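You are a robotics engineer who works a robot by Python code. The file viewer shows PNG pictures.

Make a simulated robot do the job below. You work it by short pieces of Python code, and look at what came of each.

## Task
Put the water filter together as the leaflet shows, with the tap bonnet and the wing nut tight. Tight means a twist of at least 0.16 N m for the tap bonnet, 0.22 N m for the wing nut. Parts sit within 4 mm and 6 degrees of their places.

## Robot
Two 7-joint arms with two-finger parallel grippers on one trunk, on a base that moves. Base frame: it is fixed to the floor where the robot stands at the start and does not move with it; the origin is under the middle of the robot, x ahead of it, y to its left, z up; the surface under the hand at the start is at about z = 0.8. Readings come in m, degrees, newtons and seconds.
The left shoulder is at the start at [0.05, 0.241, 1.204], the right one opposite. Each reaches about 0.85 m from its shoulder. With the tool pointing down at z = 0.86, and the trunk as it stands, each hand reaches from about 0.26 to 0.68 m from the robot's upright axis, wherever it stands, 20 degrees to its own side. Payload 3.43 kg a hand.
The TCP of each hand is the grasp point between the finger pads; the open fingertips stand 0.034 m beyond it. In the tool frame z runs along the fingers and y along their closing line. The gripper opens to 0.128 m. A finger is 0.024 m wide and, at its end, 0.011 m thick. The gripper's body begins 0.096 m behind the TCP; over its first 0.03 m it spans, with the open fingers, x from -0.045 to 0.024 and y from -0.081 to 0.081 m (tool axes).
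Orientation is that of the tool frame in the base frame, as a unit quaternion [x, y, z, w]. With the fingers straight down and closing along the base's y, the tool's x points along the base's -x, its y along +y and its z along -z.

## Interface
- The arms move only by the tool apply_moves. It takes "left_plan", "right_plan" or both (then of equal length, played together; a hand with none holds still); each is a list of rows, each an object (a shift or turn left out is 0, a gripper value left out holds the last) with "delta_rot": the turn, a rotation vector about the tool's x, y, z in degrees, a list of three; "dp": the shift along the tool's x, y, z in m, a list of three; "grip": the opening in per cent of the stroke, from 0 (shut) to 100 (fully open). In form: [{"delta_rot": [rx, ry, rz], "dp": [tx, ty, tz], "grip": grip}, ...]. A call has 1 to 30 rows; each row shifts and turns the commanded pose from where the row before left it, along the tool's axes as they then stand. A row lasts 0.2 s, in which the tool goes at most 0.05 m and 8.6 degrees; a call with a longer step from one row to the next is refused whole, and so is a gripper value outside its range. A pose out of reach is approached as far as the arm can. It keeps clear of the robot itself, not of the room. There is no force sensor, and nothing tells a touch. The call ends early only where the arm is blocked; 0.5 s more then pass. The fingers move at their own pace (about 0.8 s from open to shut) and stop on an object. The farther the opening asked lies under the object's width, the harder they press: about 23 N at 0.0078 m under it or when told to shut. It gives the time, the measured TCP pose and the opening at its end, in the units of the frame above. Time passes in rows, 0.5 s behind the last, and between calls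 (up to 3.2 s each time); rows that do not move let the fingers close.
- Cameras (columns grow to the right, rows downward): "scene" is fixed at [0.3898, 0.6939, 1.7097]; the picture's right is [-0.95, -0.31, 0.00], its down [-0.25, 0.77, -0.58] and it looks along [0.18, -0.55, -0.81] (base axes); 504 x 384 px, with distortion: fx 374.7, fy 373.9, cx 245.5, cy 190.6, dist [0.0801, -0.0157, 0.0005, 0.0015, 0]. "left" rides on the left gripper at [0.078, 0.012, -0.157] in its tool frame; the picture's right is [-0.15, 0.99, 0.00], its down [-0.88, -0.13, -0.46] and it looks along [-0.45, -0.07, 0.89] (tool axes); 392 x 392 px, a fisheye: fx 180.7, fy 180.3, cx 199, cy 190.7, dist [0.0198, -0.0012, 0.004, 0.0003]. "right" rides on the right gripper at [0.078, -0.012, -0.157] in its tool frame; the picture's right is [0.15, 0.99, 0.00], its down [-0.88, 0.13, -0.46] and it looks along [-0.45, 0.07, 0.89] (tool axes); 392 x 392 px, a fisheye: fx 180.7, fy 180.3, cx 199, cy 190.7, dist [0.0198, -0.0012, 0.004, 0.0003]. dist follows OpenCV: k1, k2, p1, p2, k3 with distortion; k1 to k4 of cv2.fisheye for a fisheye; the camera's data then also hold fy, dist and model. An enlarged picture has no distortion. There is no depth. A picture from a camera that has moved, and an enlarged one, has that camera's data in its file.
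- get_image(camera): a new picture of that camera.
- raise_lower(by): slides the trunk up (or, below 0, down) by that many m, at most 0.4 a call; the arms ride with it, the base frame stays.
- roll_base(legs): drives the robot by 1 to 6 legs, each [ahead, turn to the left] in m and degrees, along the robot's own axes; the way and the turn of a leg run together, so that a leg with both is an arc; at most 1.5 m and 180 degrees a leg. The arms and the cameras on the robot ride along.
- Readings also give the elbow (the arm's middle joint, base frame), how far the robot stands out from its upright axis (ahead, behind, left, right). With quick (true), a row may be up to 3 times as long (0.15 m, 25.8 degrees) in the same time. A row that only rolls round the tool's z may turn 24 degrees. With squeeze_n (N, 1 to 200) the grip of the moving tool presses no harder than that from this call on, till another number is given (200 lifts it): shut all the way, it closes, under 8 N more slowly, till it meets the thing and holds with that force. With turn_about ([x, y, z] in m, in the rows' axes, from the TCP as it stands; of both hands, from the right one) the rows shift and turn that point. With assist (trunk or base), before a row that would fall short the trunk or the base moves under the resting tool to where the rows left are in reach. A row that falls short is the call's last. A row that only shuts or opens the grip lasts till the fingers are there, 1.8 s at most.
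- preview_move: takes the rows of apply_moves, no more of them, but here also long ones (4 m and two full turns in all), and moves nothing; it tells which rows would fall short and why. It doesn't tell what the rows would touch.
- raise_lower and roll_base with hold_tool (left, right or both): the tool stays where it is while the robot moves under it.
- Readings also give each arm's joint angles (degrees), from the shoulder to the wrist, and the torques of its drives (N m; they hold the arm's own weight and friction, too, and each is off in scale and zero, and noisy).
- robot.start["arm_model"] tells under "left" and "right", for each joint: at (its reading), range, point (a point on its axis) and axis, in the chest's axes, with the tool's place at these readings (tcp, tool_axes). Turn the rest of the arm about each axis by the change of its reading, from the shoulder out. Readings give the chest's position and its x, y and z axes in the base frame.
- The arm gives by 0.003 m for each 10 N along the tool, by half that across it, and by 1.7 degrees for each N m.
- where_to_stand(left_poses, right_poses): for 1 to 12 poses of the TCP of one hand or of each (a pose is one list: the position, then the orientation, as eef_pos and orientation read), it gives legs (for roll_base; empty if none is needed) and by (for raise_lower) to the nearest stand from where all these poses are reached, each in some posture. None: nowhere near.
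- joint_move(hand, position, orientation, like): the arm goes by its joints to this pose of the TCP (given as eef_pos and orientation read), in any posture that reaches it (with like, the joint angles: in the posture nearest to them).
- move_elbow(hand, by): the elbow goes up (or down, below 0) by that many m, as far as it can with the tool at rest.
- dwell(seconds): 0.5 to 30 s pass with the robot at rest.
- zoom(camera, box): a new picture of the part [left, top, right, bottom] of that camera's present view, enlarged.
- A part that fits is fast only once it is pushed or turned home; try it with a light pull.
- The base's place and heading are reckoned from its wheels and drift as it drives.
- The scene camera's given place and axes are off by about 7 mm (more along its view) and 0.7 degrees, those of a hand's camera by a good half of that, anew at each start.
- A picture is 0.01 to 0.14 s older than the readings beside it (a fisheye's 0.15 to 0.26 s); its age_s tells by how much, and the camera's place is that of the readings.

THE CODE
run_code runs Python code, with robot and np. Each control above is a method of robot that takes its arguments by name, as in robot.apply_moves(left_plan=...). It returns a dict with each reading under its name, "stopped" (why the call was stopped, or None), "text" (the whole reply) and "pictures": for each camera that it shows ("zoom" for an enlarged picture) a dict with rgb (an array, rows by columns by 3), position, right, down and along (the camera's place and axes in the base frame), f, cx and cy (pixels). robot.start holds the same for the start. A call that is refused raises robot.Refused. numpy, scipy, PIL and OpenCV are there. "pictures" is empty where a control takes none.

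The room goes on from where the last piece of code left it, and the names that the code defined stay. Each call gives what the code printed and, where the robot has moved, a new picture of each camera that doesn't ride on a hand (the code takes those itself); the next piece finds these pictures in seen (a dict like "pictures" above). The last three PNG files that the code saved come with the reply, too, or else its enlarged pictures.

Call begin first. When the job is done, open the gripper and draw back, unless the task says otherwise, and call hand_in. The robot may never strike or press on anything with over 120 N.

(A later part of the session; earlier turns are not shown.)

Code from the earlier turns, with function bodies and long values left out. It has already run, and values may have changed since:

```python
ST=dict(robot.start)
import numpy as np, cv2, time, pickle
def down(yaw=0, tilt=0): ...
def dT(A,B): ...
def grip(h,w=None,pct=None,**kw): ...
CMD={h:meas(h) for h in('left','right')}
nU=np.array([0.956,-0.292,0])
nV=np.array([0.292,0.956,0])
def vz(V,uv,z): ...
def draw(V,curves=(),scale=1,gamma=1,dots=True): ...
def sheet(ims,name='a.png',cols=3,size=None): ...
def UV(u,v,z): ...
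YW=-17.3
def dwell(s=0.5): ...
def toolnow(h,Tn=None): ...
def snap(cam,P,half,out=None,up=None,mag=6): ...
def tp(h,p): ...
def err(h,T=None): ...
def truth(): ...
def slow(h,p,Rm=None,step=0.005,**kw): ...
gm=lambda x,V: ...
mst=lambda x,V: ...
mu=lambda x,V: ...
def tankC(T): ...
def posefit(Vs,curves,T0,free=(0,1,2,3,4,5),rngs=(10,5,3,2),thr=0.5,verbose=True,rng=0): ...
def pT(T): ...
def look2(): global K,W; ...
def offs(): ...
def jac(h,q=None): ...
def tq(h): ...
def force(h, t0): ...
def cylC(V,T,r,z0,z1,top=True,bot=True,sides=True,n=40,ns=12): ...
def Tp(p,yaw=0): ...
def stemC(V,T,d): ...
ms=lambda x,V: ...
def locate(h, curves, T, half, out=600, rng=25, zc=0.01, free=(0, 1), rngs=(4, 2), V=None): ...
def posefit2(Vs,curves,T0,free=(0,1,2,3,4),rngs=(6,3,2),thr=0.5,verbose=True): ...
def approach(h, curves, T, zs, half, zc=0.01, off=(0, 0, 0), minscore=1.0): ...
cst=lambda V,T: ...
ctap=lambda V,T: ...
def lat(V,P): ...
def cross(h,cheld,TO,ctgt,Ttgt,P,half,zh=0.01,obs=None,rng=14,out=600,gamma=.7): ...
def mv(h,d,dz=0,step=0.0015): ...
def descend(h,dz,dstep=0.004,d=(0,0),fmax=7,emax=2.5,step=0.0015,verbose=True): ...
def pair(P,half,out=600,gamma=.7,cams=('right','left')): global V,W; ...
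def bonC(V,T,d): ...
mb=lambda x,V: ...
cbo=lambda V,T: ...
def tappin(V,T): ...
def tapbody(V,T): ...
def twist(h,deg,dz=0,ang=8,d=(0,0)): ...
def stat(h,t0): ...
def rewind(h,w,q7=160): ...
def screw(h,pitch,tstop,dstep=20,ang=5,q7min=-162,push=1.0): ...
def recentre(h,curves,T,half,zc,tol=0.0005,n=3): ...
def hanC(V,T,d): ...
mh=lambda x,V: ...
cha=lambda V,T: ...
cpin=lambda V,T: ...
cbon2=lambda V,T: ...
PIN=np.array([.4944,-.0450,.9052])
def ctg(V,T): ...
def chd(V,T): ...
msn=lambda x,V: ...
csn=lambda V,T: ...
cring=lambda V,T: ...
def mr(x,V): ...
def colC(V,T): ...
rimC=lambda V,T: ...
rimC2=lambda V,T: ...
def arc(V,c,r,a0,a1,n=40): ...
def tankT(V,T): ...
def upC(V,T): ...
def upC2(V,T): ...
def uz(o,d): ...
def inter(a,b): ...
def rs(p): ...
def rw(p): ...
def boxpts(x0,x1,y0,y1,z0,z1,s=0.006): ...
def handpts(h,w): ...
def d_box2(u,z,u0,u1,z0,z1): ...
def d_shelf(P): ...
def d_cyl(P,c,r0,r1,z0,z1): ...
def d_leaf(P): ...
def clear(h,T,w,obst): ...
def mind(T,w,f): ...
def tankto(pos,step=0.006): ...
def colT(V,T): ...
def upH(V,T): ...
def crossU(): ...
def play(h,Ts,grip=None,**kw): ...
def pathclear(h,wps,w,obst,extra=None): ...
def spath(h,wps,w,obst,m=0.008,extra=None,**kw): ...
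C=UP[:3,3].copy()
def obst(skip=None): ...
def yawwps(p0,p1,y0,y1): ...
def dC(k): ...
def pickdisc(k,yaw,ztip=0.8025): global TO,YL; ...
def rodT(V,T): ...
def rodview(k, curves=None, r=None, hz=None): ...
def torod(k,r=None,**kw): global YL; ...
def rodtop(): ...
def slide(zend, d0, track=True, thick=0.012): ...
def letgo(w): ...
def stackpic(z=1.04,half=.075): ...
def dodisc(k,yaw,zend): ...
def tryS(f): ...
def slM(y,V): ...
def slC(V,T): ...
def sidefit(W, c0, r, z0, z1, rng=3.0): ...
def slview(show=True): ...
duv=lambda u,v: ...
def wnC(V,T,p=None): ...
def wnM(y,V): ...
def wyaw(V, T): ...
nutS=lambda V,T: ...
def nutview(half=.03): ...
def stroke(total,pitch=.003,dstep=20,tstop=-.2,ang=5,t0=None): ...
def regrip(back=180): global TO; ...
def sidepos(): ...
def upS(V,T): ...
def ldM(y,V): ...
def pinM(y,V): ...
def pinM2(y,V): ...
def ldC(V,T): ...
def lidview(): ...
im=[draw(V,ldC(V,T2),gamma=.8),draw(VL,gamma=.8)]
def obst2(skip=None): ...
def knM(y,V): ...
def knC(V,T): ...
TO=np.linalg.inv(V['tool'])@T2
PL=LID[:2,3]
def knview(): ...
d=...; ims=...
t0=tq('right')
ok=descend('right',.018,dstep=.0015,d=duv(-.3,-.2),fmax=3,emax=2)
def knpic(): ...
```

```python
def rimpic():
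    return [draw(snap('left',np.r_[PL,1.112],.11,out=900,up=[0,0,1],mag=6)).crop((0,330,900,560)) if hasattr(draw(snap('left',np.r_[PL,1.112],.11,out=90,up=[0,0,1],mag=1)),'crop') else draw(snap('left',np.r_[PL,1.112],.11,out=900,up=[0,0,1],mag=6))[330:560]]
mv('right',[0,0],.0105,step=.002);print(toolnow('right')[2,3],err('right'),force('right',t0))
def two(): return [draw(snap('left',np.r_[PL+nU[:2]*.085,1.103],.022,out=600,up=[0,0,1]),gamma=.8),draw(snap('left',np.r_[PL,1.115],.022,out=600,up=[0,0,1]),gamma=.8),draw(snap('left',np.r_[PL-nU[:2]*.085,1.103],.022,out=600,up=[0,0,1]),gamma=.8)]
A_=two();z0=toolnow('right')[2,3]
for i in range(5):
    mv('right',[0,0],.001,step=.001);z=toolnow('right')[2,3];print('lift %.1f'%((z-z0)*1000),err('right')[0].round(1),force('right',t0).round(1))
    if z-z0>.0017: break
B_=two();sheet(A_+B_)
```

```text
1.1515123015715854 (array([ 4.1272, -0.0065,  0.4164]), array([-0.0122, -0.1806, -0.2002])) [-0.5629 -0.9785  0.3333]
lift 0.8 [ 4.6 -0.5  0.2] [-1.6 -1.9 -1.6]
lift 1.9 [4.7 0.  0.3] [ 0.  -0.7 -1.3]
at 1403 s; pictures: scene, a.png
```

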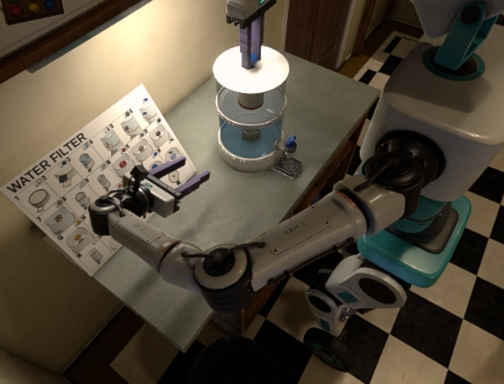

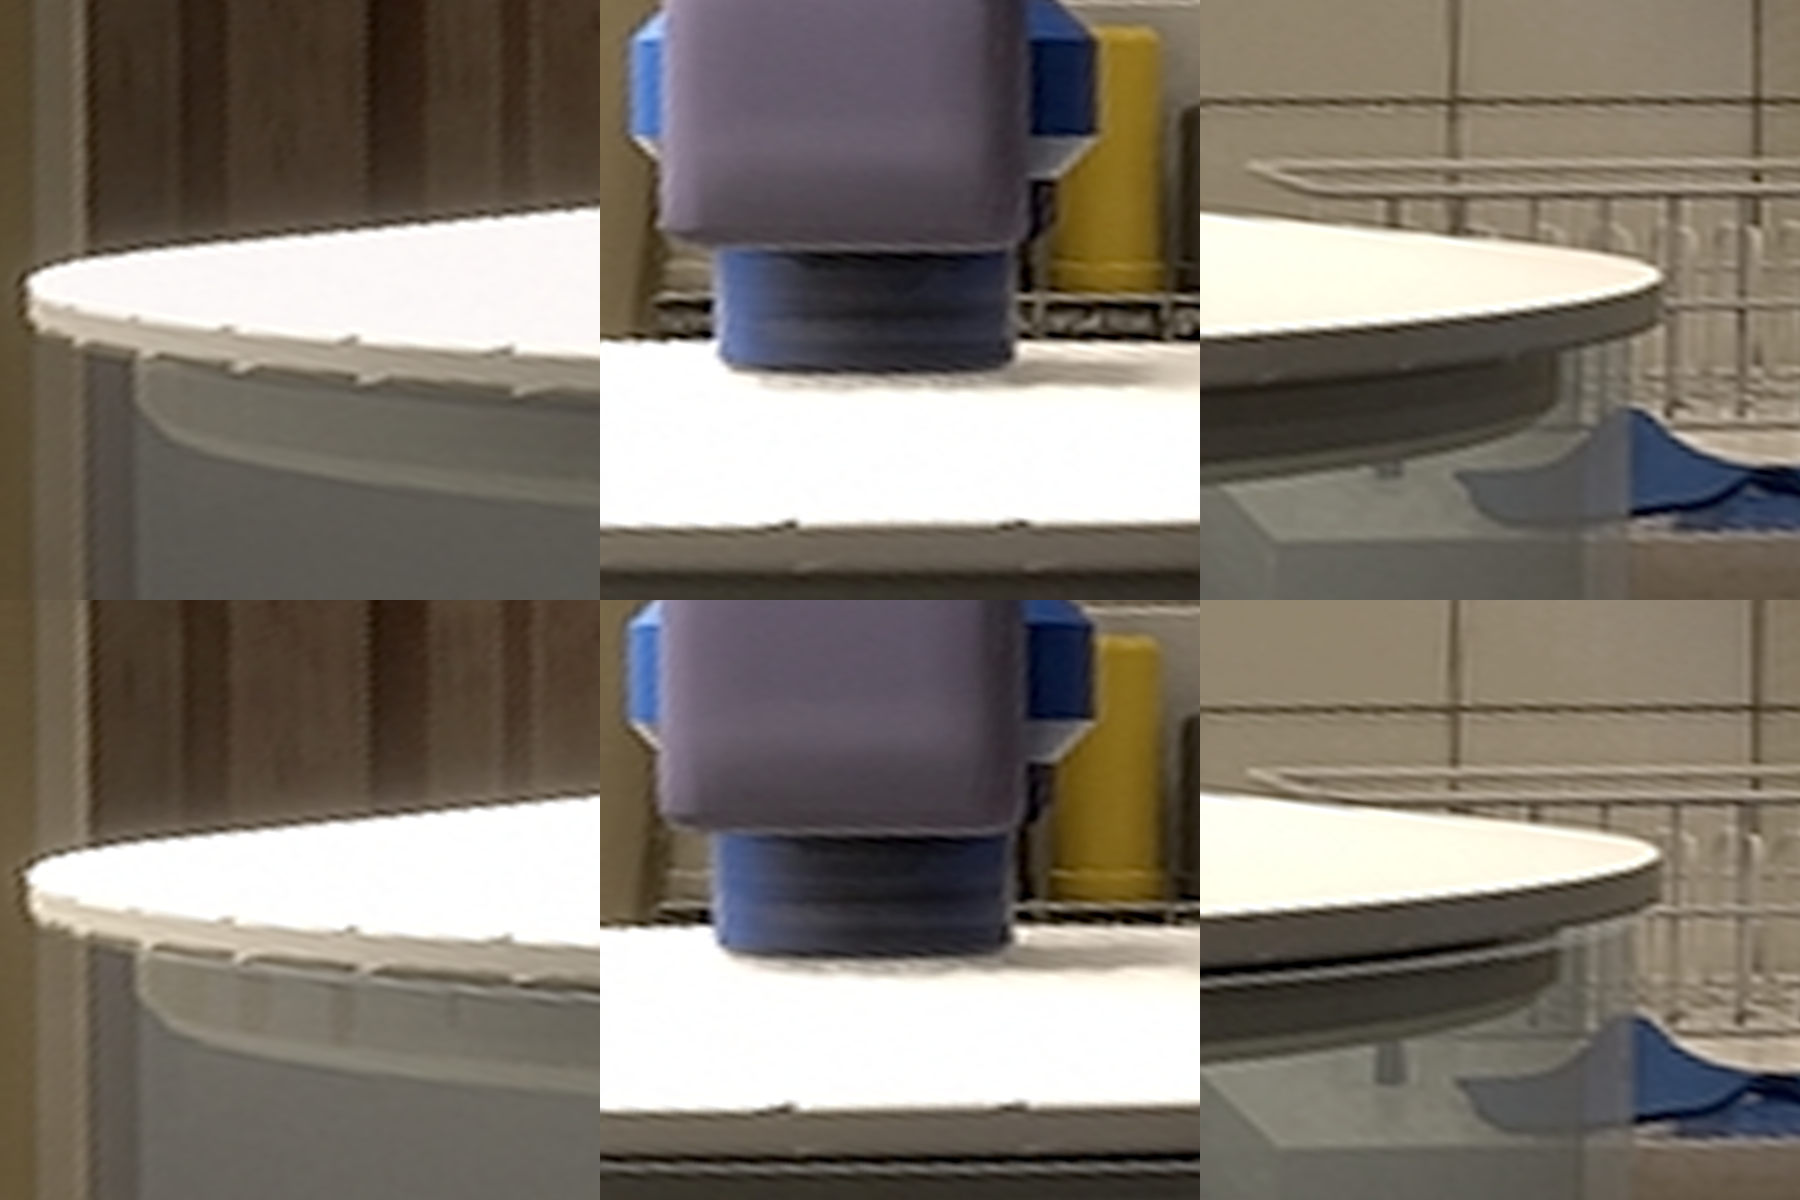

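```python
ok=descend('right',.008,dstep=.0015,fmax=3,emax=2);print(ok)
mv('right',[0,0],.002);grip('right',w=.06)
slow('right',CMD['right'][:3,3]+[0,0,.033],step=.006);dwell()
def obst3(skip=None):
    o=obst(skip);o['lid']=lambda P:np.minimum(d_cyl(P,C,-1,.099,1.09,1.112),d_cyl(P,C,-1,.018,1.09,1.139));return o
Vtop=snap('right',np.r_[PL,1.11],.13,out=600,up=[0,0,1],mag=4)
wps=[(UV(.56,-.10,1.185),None),(UV(.54,-.20,1.08),down(YW-60)),(UV(.56,-.22,1.02),down(YW-90,-30)),(UV(.60,-.19,1.0),down(YW-90,-68))]
spath('right',wps,.06,obst3(),step=.02,ang=6,grip=100);dwell()
P=np.r_[C[:2]-nU[:2]*.03,.97]
sheet([draw(snap('left',P,.2,out=900,up=[0,0,1],mag=3),gamma=.7),draw(snap('right',P,.2,out=900,up=[0,0,1],mag=3),gamma=.7)])
sheet([draw(Vtop,gamma=.8),draw(snap('scene',P,.2,out=900,up=[0,0,1],mag=5),gamma=.7)],name='b.png',size=900)
```

```text
down 1.5 z 1.1524 err [4.9 0.1 0.8] [ 0.  -0.2 -0.2] F [-1.2  0.5  0.5]
  down 3.0 z 1.1517 err [ 4.7 -0.8  1.6] [ 0.1 -0.2 -0.1] F [-2.8  1.1  3.2]
  down 4.5 z 1.1521 err [ 4.5 -1.5  3.5] [ 0.  -0.3 -0.1] F [0.7 0.6 6.6]
False
right width 0.0601
right pos [ 0.6314 -0.0893  1.1839] yaw -17.5 z [ 0.004  0.001 -1.   ] err mm [ 3.7 -0.9  0.3] deg [ 0.08 -0.24 -0.19] w 0.0601 q [ 118    1  -93   57  -65  102 -122]
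right pos [ 0.5211 -0.3596  0.9983] yaw -107.5 z [ 0.28   0.886 -0.37 ] err mm [ 3.  -2.8 -1.7] deg [ 0.21 -0.21 -0.19] w 0.1282 q [  84   67 -104   75  -16   76 -105]
at 1418 s; pictures: scene, a.png, b.png
```

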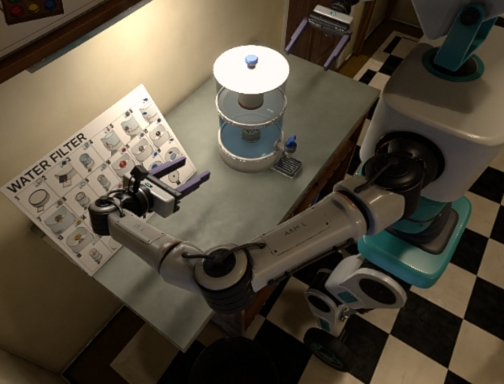

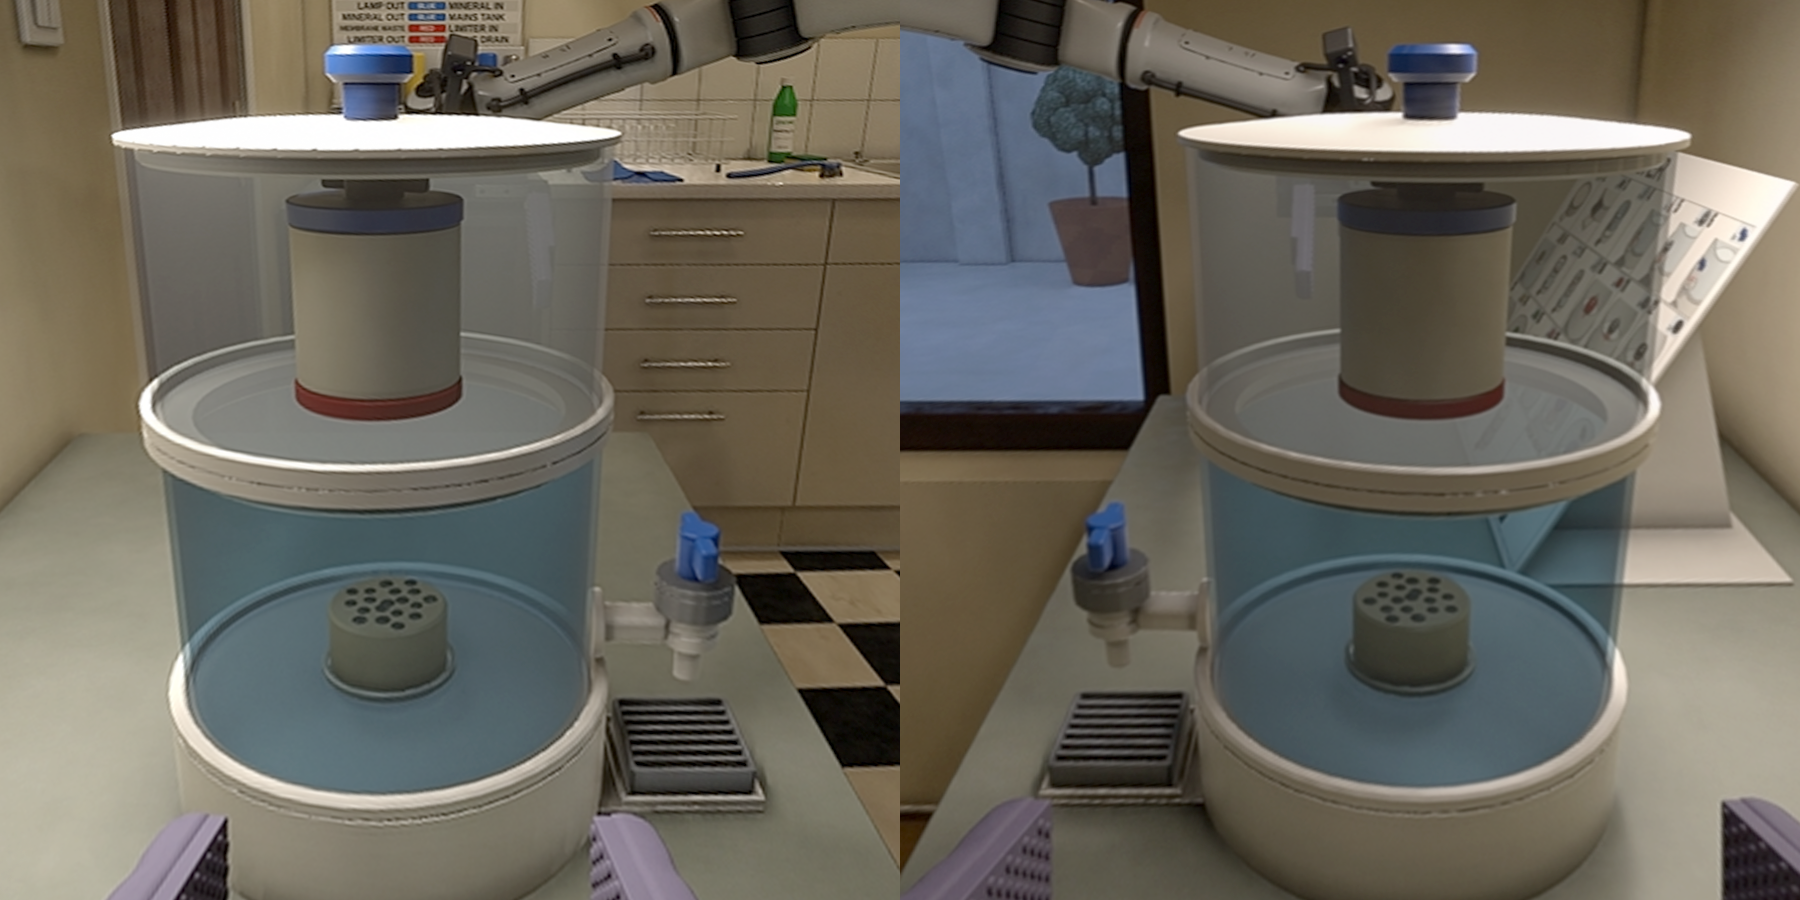

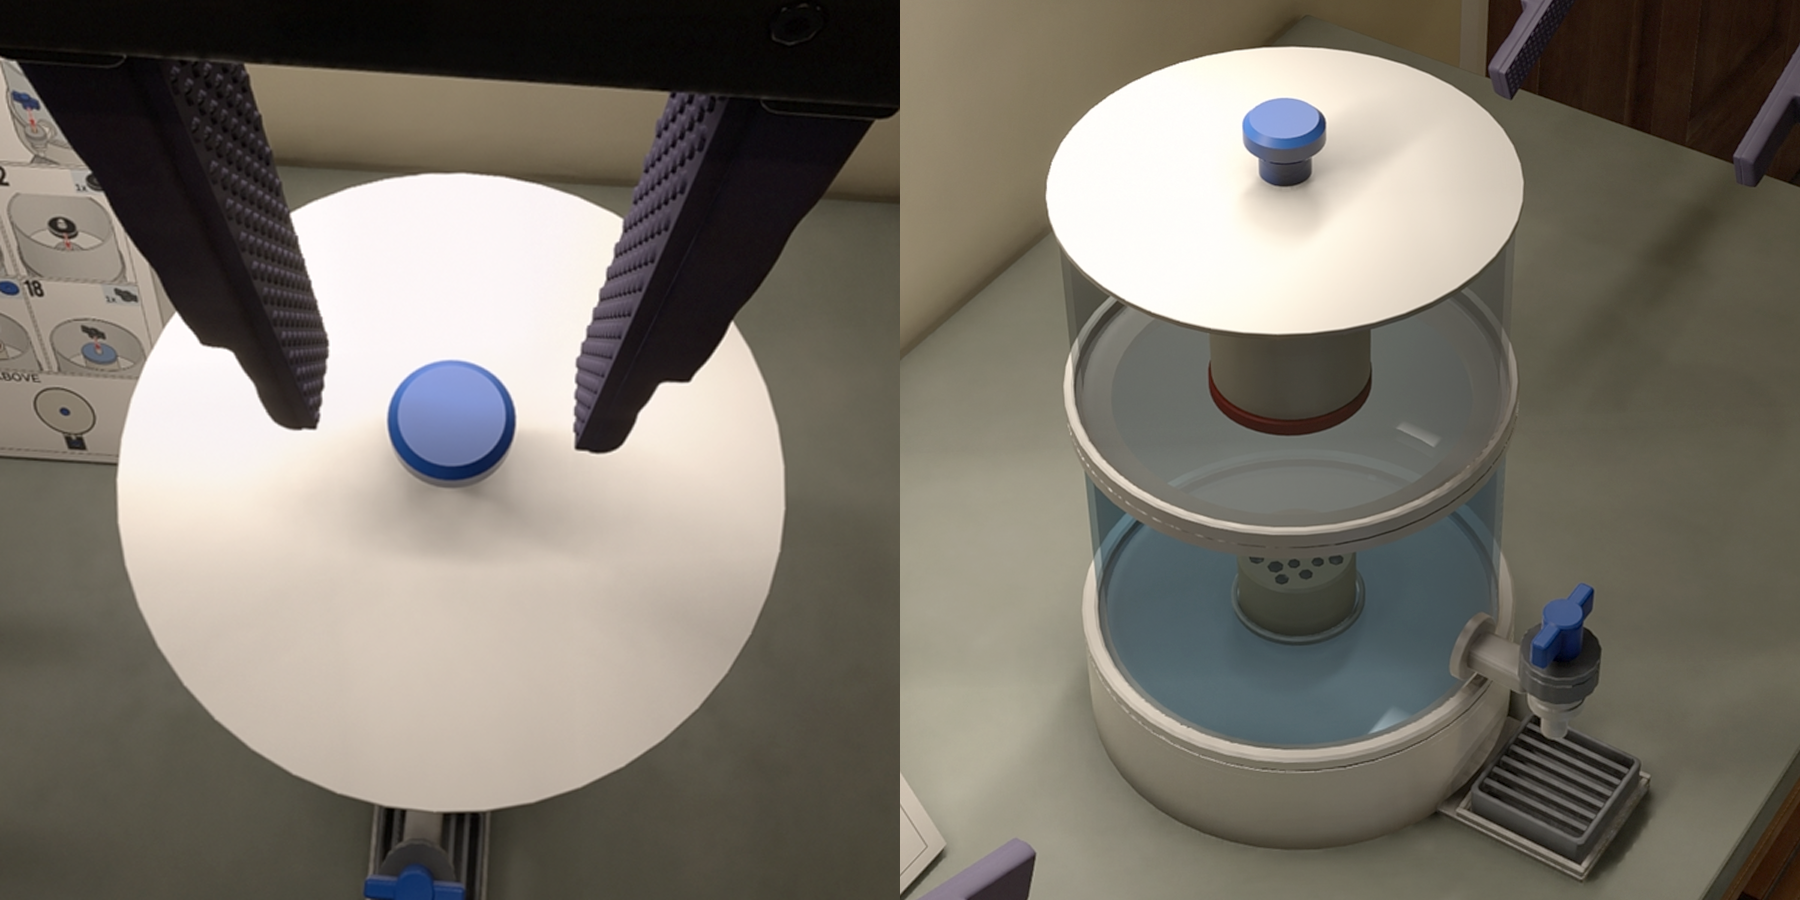

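```python
P=np.r_[C[:2],.95]
SV=[snap(c,P,.16,out=900,up=[0,0,1],mag=4) for c in('left','right')]
parts={'stand':(.1035,.812,.855),'lower':(.0945,.885,.965),'collar':(.1005,.985,.997),'upper':(.0945,1.02,1.085),'sleeve':(.035,1.012,1.06),'knob':(.017,1.127,1.132)}
def offs(V):
    o={};cs=[]
    for k,(r,z0,z1) in parts.items():
        s,c=sidefit(V,C,r,z0,z1,rng=7);o[k]=round(float(s),1);cs+=c
    n=lat(V,P);print(V['cam'],'dir uv',np.array([n@nU[:2],n@nV[:2]]).round(2),o);return draw(V,cs,gamma=.7)
ims=[offs(X_) for X_ in SV]
wps=[(UV(.54,-.22,1.03),down(YW-90,-30)),(UV(.46,-.15,1.05),down(YW-45,-10)),(UV(.42,-.05,1.04),down(YW,-15)),(UV(.42,.112,1.02),down(YW,-25))]
spath('right',wps,.128,obst3(),m=.03,step=.02,ang=6);dwell()
VF=snap('right',P,.19,out=900,up=[0,0,1],mag=3);im=offs(VF)
VT=snap('right',np.r_[PIN[:2],.86],.07,out=900,up=[0,0,1])
sheet(ims);sheet([im,draw(VT,gamma=.7)],name='b.png')
```

```text
left dir uv [-1.   -0.07] {'stand': 2.4, 'lower': 1.8, 'collar': 0.7, 'upper': -0.0, 'sleeve': -0.0, 'knob': -7.0}
right dir uv [ 1.   -0.09] {'stand': -6.3, 'lower': -3.0, 'collar': -2.0, 'upper': -0.9, 'sleeve': -0.9, 'knob': -7.0}
Traceback (most recent call last):
  File "code173", line 11, in <module>
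    spath('right',wps,.128,obst3(),m=.03,step=.02,ang=6);dwell()
    ~~~~~^^^^^^^^^^^^^^^^^^^^^^^^^^^^^^^^^^^^^^^^^^^^^^^
RuntimeError: guard: lid (np.float64(0.016051768258230018), array([0.42, 0.11, 1.02]))
at 1418 s; pictures: 4904_zoom.png, 4905_zoom.png, 4906_zoom.png
```

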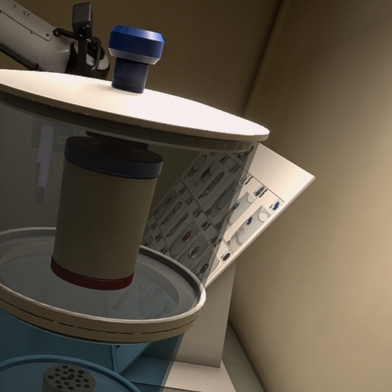

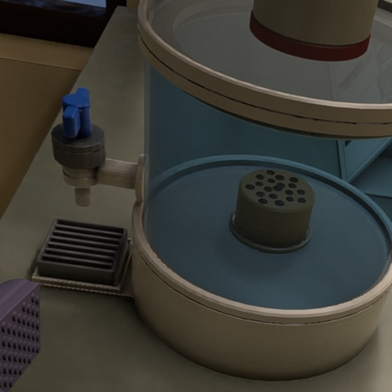

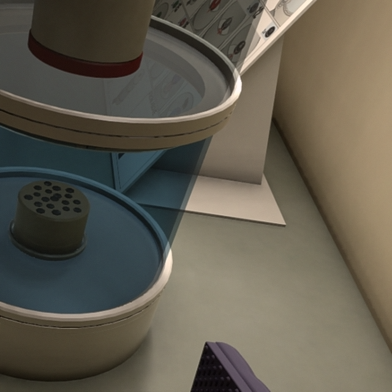

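```python
wps=[(UV(.54,-.22,1.03),down(YW-90,-30)),(UV(.46,-.15,1.05),down(YW-45,0)),(UV(.41,-.05,1.02),down(YW,10)),(UV(.41,.112,.99),down(YW,20))]
print(pathclear('right',wps,.128,obst3()))
spath('right',wps,.128,obst3(),m=.025,step=.02,ang=6);dwell()
VF=snap('right',P,.19,out=900,up=[0,0,1],mag=3);im=offs(VF)
VT=snap('right',np.r_[PIN[:2],.86],.07,out=900,up=[0,0,1])
sheet(ims);sheet([im,draw(VT,gamma=.7)],name='b.png')
```

```text
{'shelf': (np.float64(0.17391426890910236), array([ 0.54, -0.22,  1.03])), 'leaf': (np.float64(0.3386463739316977), array([0.41, 0.11, 0.99])), 'stack': (np.float64(0.10009073720708203), array([0.41, 0.04, 1.  ])), 'tap': (np.float64(0.05287698135544131), array([0.41, 0.05, 1.  ])), 'lid': (np.float64(0.1029712825269287), array([ 0.43, -0.1 ,  1.04]))}
Traceback (most recent call last):
  File "code174", line 3, in <module>
    spath('right',wps,.128,obst3(),m=.025,step=.02,ang=6);dwell()
    ~~~~~^^^^^^^^^^^^^^^^^^^^^^^^^^^^^^^^^^^^^^^^^^^^^^^^
RuntimeError: right hand would fall short: row 3, 4 (row 3: joint 4 at its end (1 is at the shoulder); short by 0.008 m and 3.0 degrees; no clear posture reaches the last pose from here; it does with the base -0.1 m ahead and 0.0 to the left; it does with the tool turned by [-6.0, 13.0, -4.0] degrees about the base axes; with assist the robot looks for a place from which the rows are in reach)
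at 1418 s; pictures: scene
```

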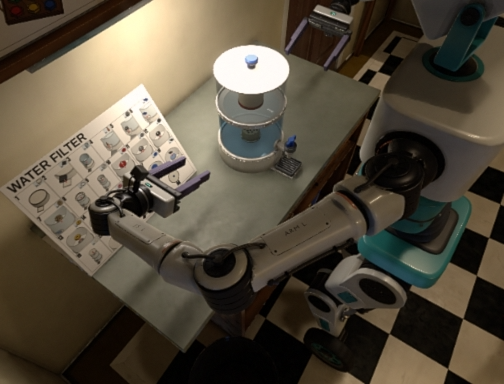

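```python
wps=[(UV(.54,-.22,1.03),down(YW-90,-30)),(UV(.48,-.15,1.04),down(YW-45,0)),(UV(.44,-.05,1.02),down(YW,0)),(UV(.43,.112,1.0),down(YW,3))]
print(pathclear('right',wps,.128,obst3()))
spath('right',wps,.128,obst3(),m=.025,step=.02,ang=6);dwell()
VF=snap('right',P,.19,out=900,up=[0,0,1],mag=3);im=offs(VF)
VT=snap('right',np.r_[PIN[:2],.86],.07,out=900,up=[0,0,1])
sheet(ims);sheet([im,draw(VT,gamma=.7)],name='b.png')
```

```text
{'shelf': (np.float64(0.17215055568444745), array([ 0.53, -0.2 ,  1.03])), 'leaf': (np.float64(0.3299915785035068), array([0.43, 0.11, 1.  ])), 'stack': (np.float64(0.05944611288044711), array([0.43, 0.07, 1.01])), 'tap': (np.float64(0.04754096213076699), array([0.43, 0.05, 1.01])), 'lid': (np.float64(0.05601769607531906), array([0.43, 0.05, 1.01]))}
right pos [ 0.4492 -0.0195  1.0026] yaw -17.6 z [ 0.046 -0.019 -0.999] err mm [ 5.4 -1.   2.6] deg [-0.19  0.25 -0.31] w 0.1282 q [109   9 -99 116 -78  78 -75]
right dir uv [-0.02 -1.  ] {'stand': -1.3, 'lower': -1.4, 'collar': -0.4, 'upper': 7.0, 'sleeve': 4.8, 'knob': -7.0}
at 1426 s; pictures: scene, a.png, b.png
```

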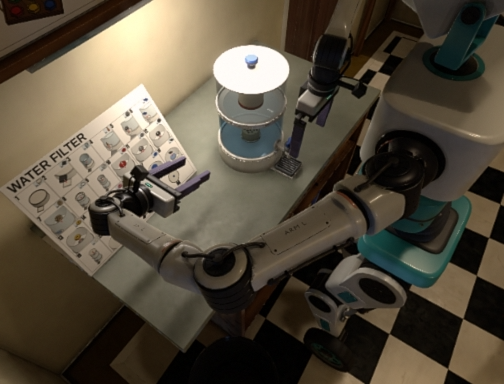

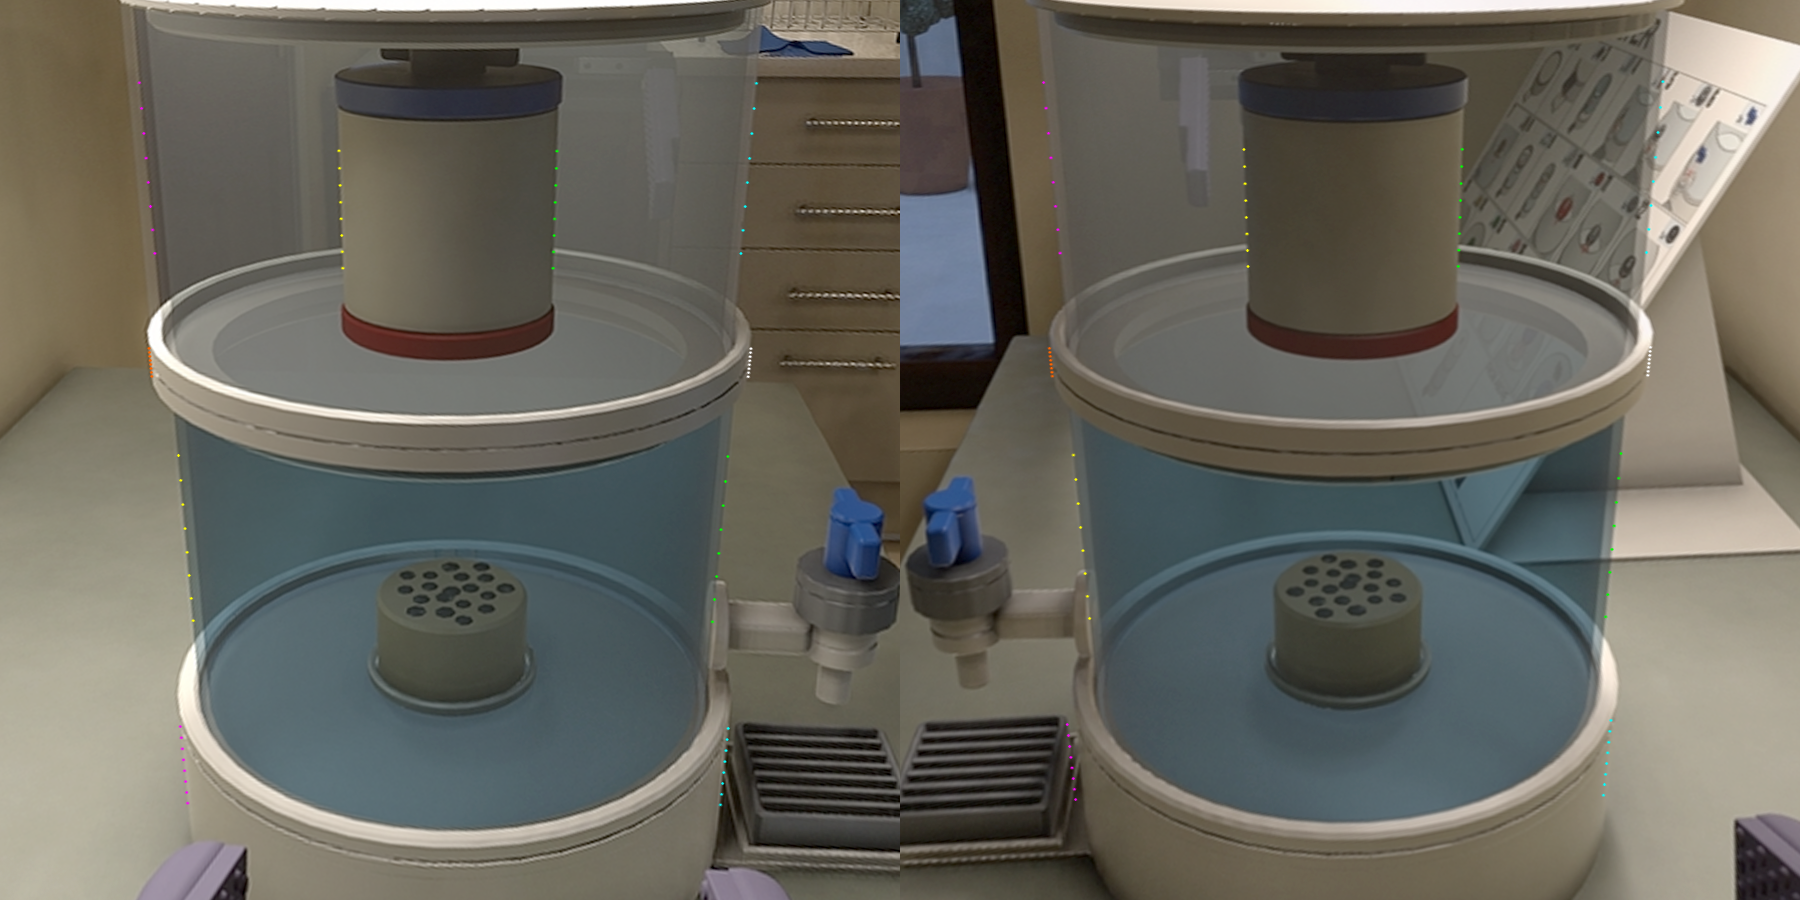

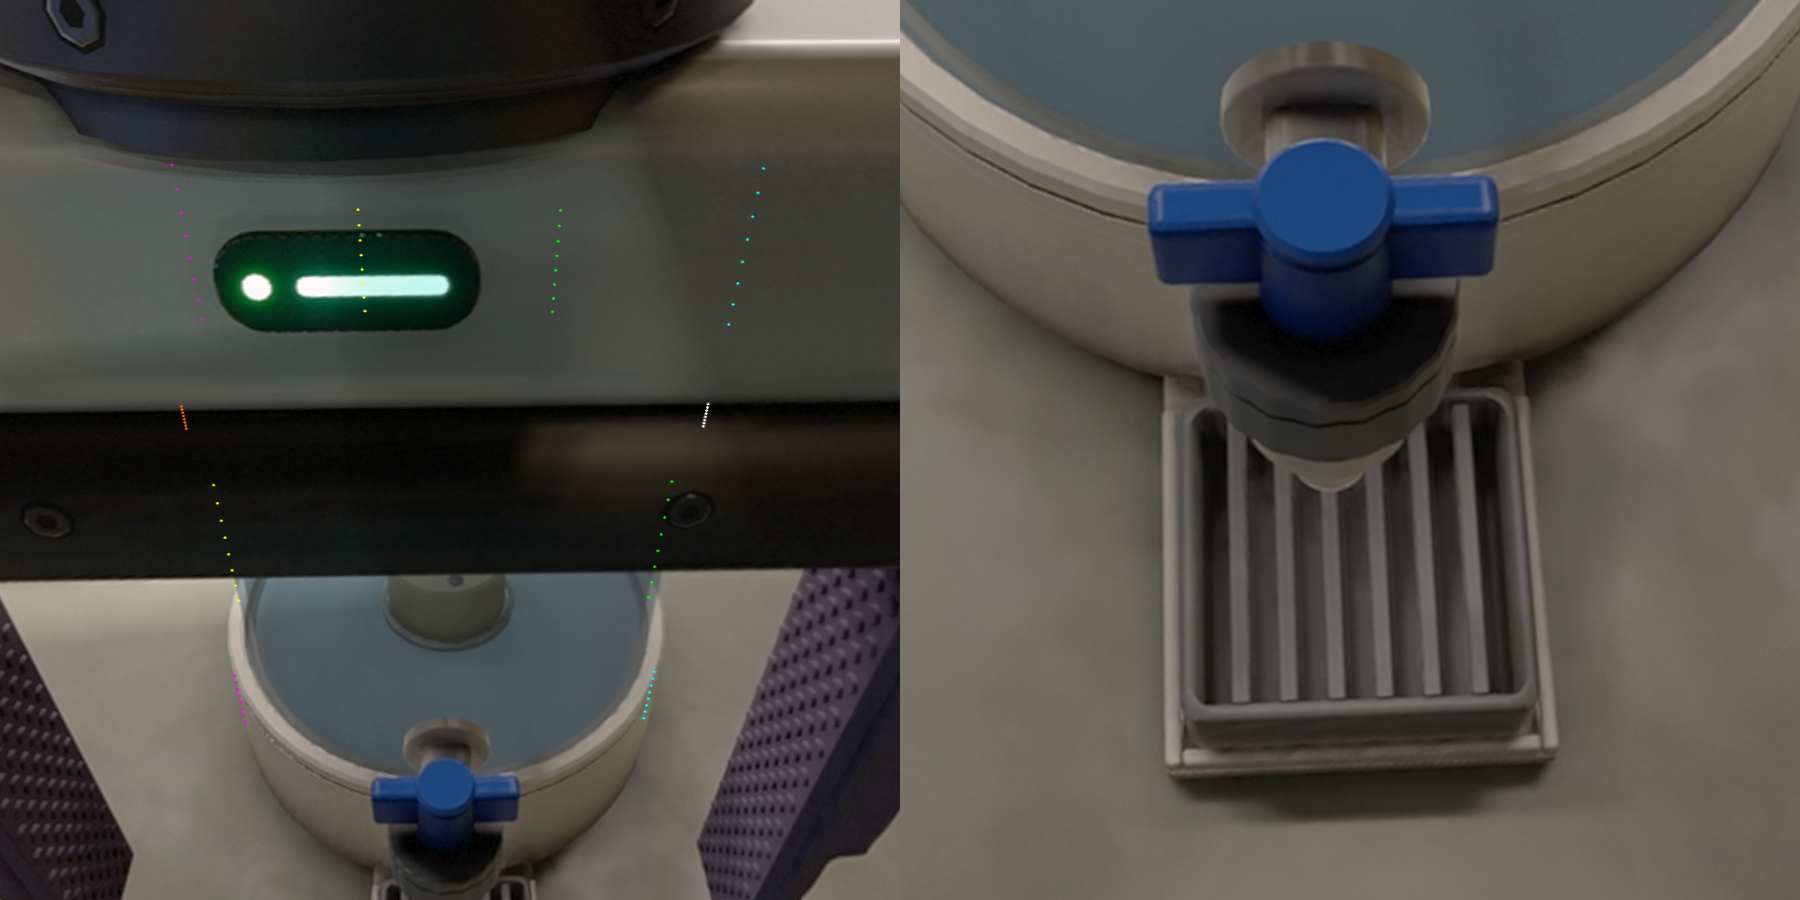

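```python
f=lambda x,y,z:vz(VT,np.array([x-900.,y]),z)
FL,FR,BL,BR=f(1166,765,.806),f(1557,748,.806),f(1164,410,.806),f(1529,398,.806)
ax=(FL+FR-BL-BR)[:2];ax/=np.linalg.norm(ax);fr=(FR-FL)[:2]
print('tray axis',np.degrees(np.arctan2(ax[1],ax[0])),'front edge normal',np.degrees(np.arctan2(fr[1],fr[0]))-90,'width',np.linalg.norm(fr))
Hc=f(1324,197,.932);w1,w2=f(1152,205,.931),f(1495,197,.931)
LC=C[:2]+duv(-2.4,1.4)
print('tap dir',np.degrees(np.arctan2(*(Hc[:2]-LC)[::-1])),'r',np.linalg.norm(Hc[:2]-LC),'handle normal',np.degrees(np.arctan2(*(w2-w1)[1::-1]))-90)
mid=(FL+FR+BL+BR)[:2]/4;nn=np.array([-ax[1],ax[0]]);print('tap off tray centre line mm',(Hc[:2]-mid)@nn*1000,'tank centre off',(LC-mid)@nn*1000)
parts={'stand':(.1015,.812,.85),'lower':(.0945,.885,.955),'collar':(.1005,.985,.997),'upper':(.0945,1.04,1.085),'sleeve':(.035,1.008,1.03)}
VS=snap('scene',P,.17,out=900,up=[0,0,1]);im=offs(VS);ims=[offs(X_) for X_ in SV]
sheet([im,ims[0]])
```

```text
tray axis 162.7157300666661 front edge normal -196.96057949494826 width 0.0674326715614919
tap dir 161.9006225257823 r 0.14045544357073186 handle normal -197.98146774135438
tap off tray centre line mm -3.8825678756261213 tank centre off -1.8844725455474591
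scene dir uv [-0.83 -0.56] {'stand': 6.9, 'lower': 0.5, 'collar': -0.3, 'upper': -0.7, 'sleeve': -0.7}
left dir uv [-1.   -0.07] {'stand': 4.0, 'lower': 1.8, 'collar': 0.7, 'upper': -0.0, 'sleeve': -0.0}
right dir uv [ 1.   -0.09] {'stand': -4.9, 'lower': -3.0, 'collar': -2.0, 'upper': -1.0, 'sleeve': -1.0}
at 1426 s; pictures: a.png
```

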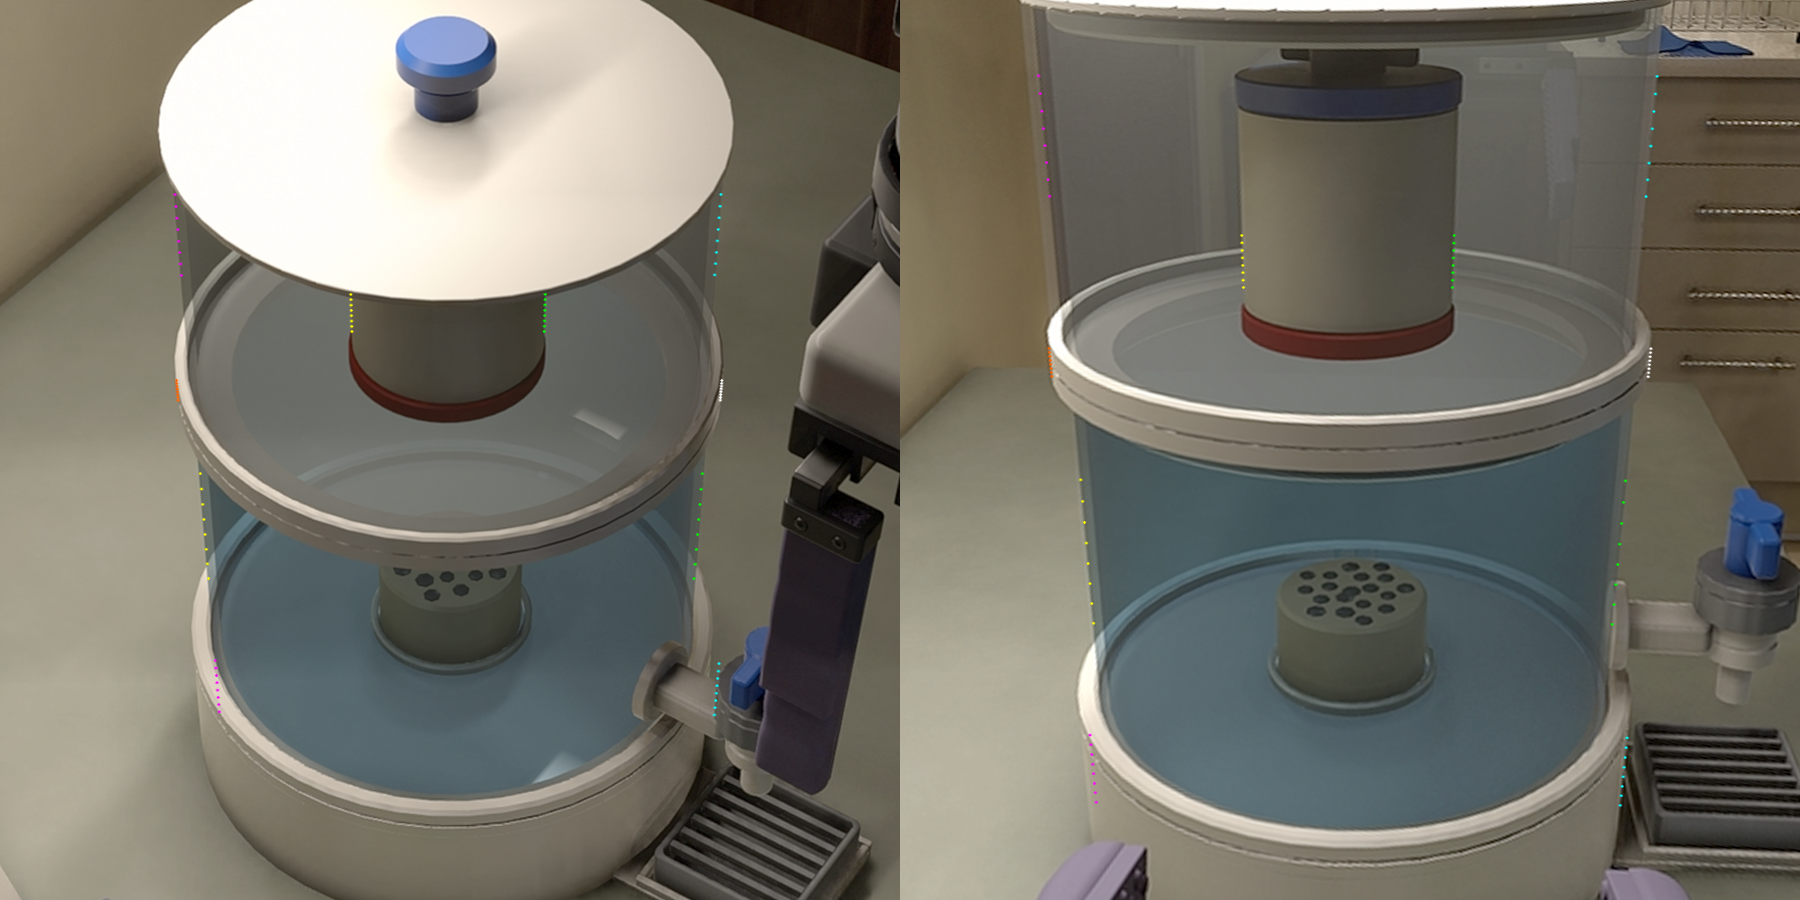

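```python
spath('right',[(UV(.43,-.05,1.03),down(YW)),(UV(.43,-.24,1.04),None)],.128,obst3(),m=.025,step=.02,ang=6)
spath('left',[(UV(.56,.43,1.03),down(YW+90,-30)),(UV(.47,.44,1.04),down(YW+60)),(UV(.44,.44,1.04),down(YW+20))],.128,obst3(),m=.025,step=.02,ang=6,grip=100)
robot.dwell(seconds=3)
print(ST['left_width'],ST['right_width'])
sheet([draw(snap('scene',P,.21,out=900,up=[0,0,1],mag=5),gamma=.75),draw(snap('scene',UV(.78,.52,.93),.27,out=900,up=[0,0,1],mag=5),gamma=.85)])
```

```text
right pos [ 0.3454 -0.3564  1.0404] yaw -17.5 z [ 0.002  0.002 -1.   ] err mm [ 4.4 -1.4  0.4] deg [ 0.1  -0.13 -0.19] w 0.1282 q [ 113   84  -98  134  -77   99 -130]
left pos [0.5471 0.2931 1.0398] yaw 2.7 z [ 0.002  0.    -1.   ] err mm [-2.   0.9 -0.2] deg [ 0.   -0.11  0.05] w 0.1275 q [ 100   87  -84  133  -79  101 -113]
0.1275 0.1282
at 1438 s; pictures: scene, a.png
```

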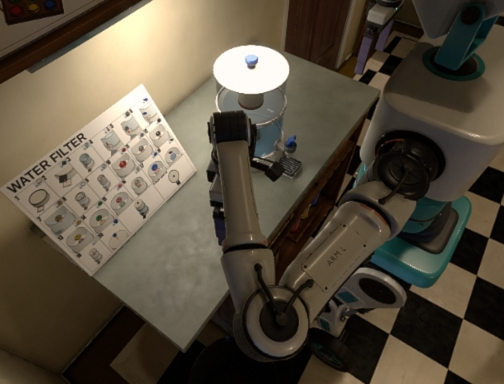

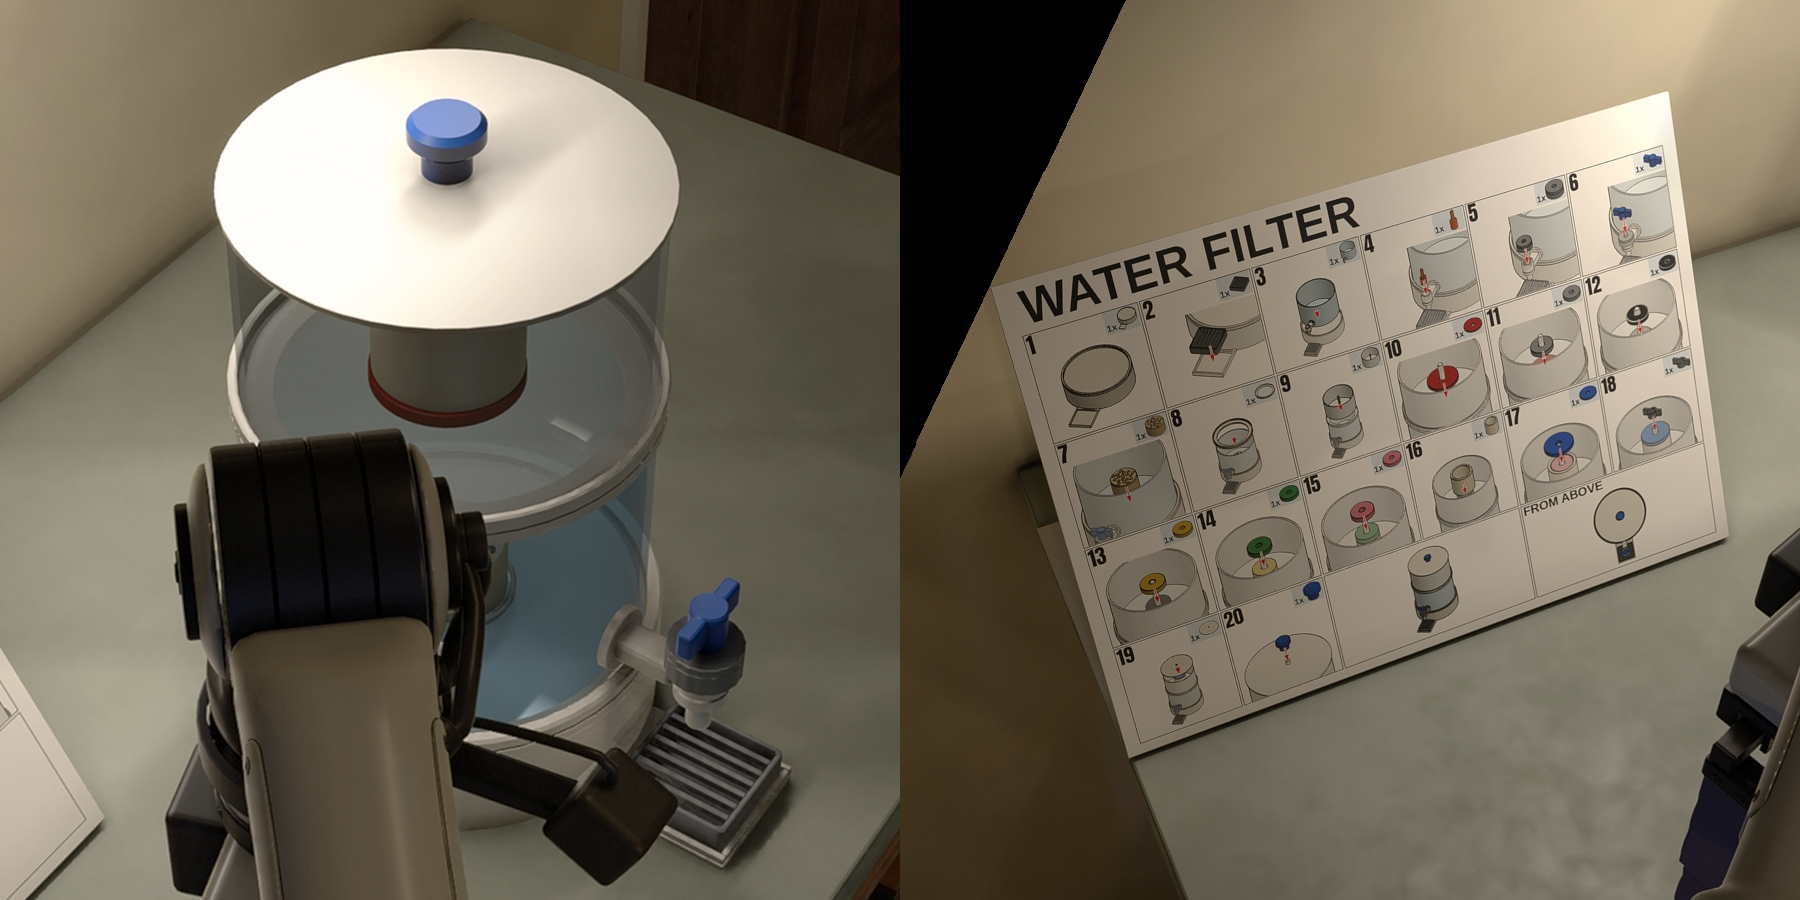

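Request:
hand_in()

```text
Handed in.
```

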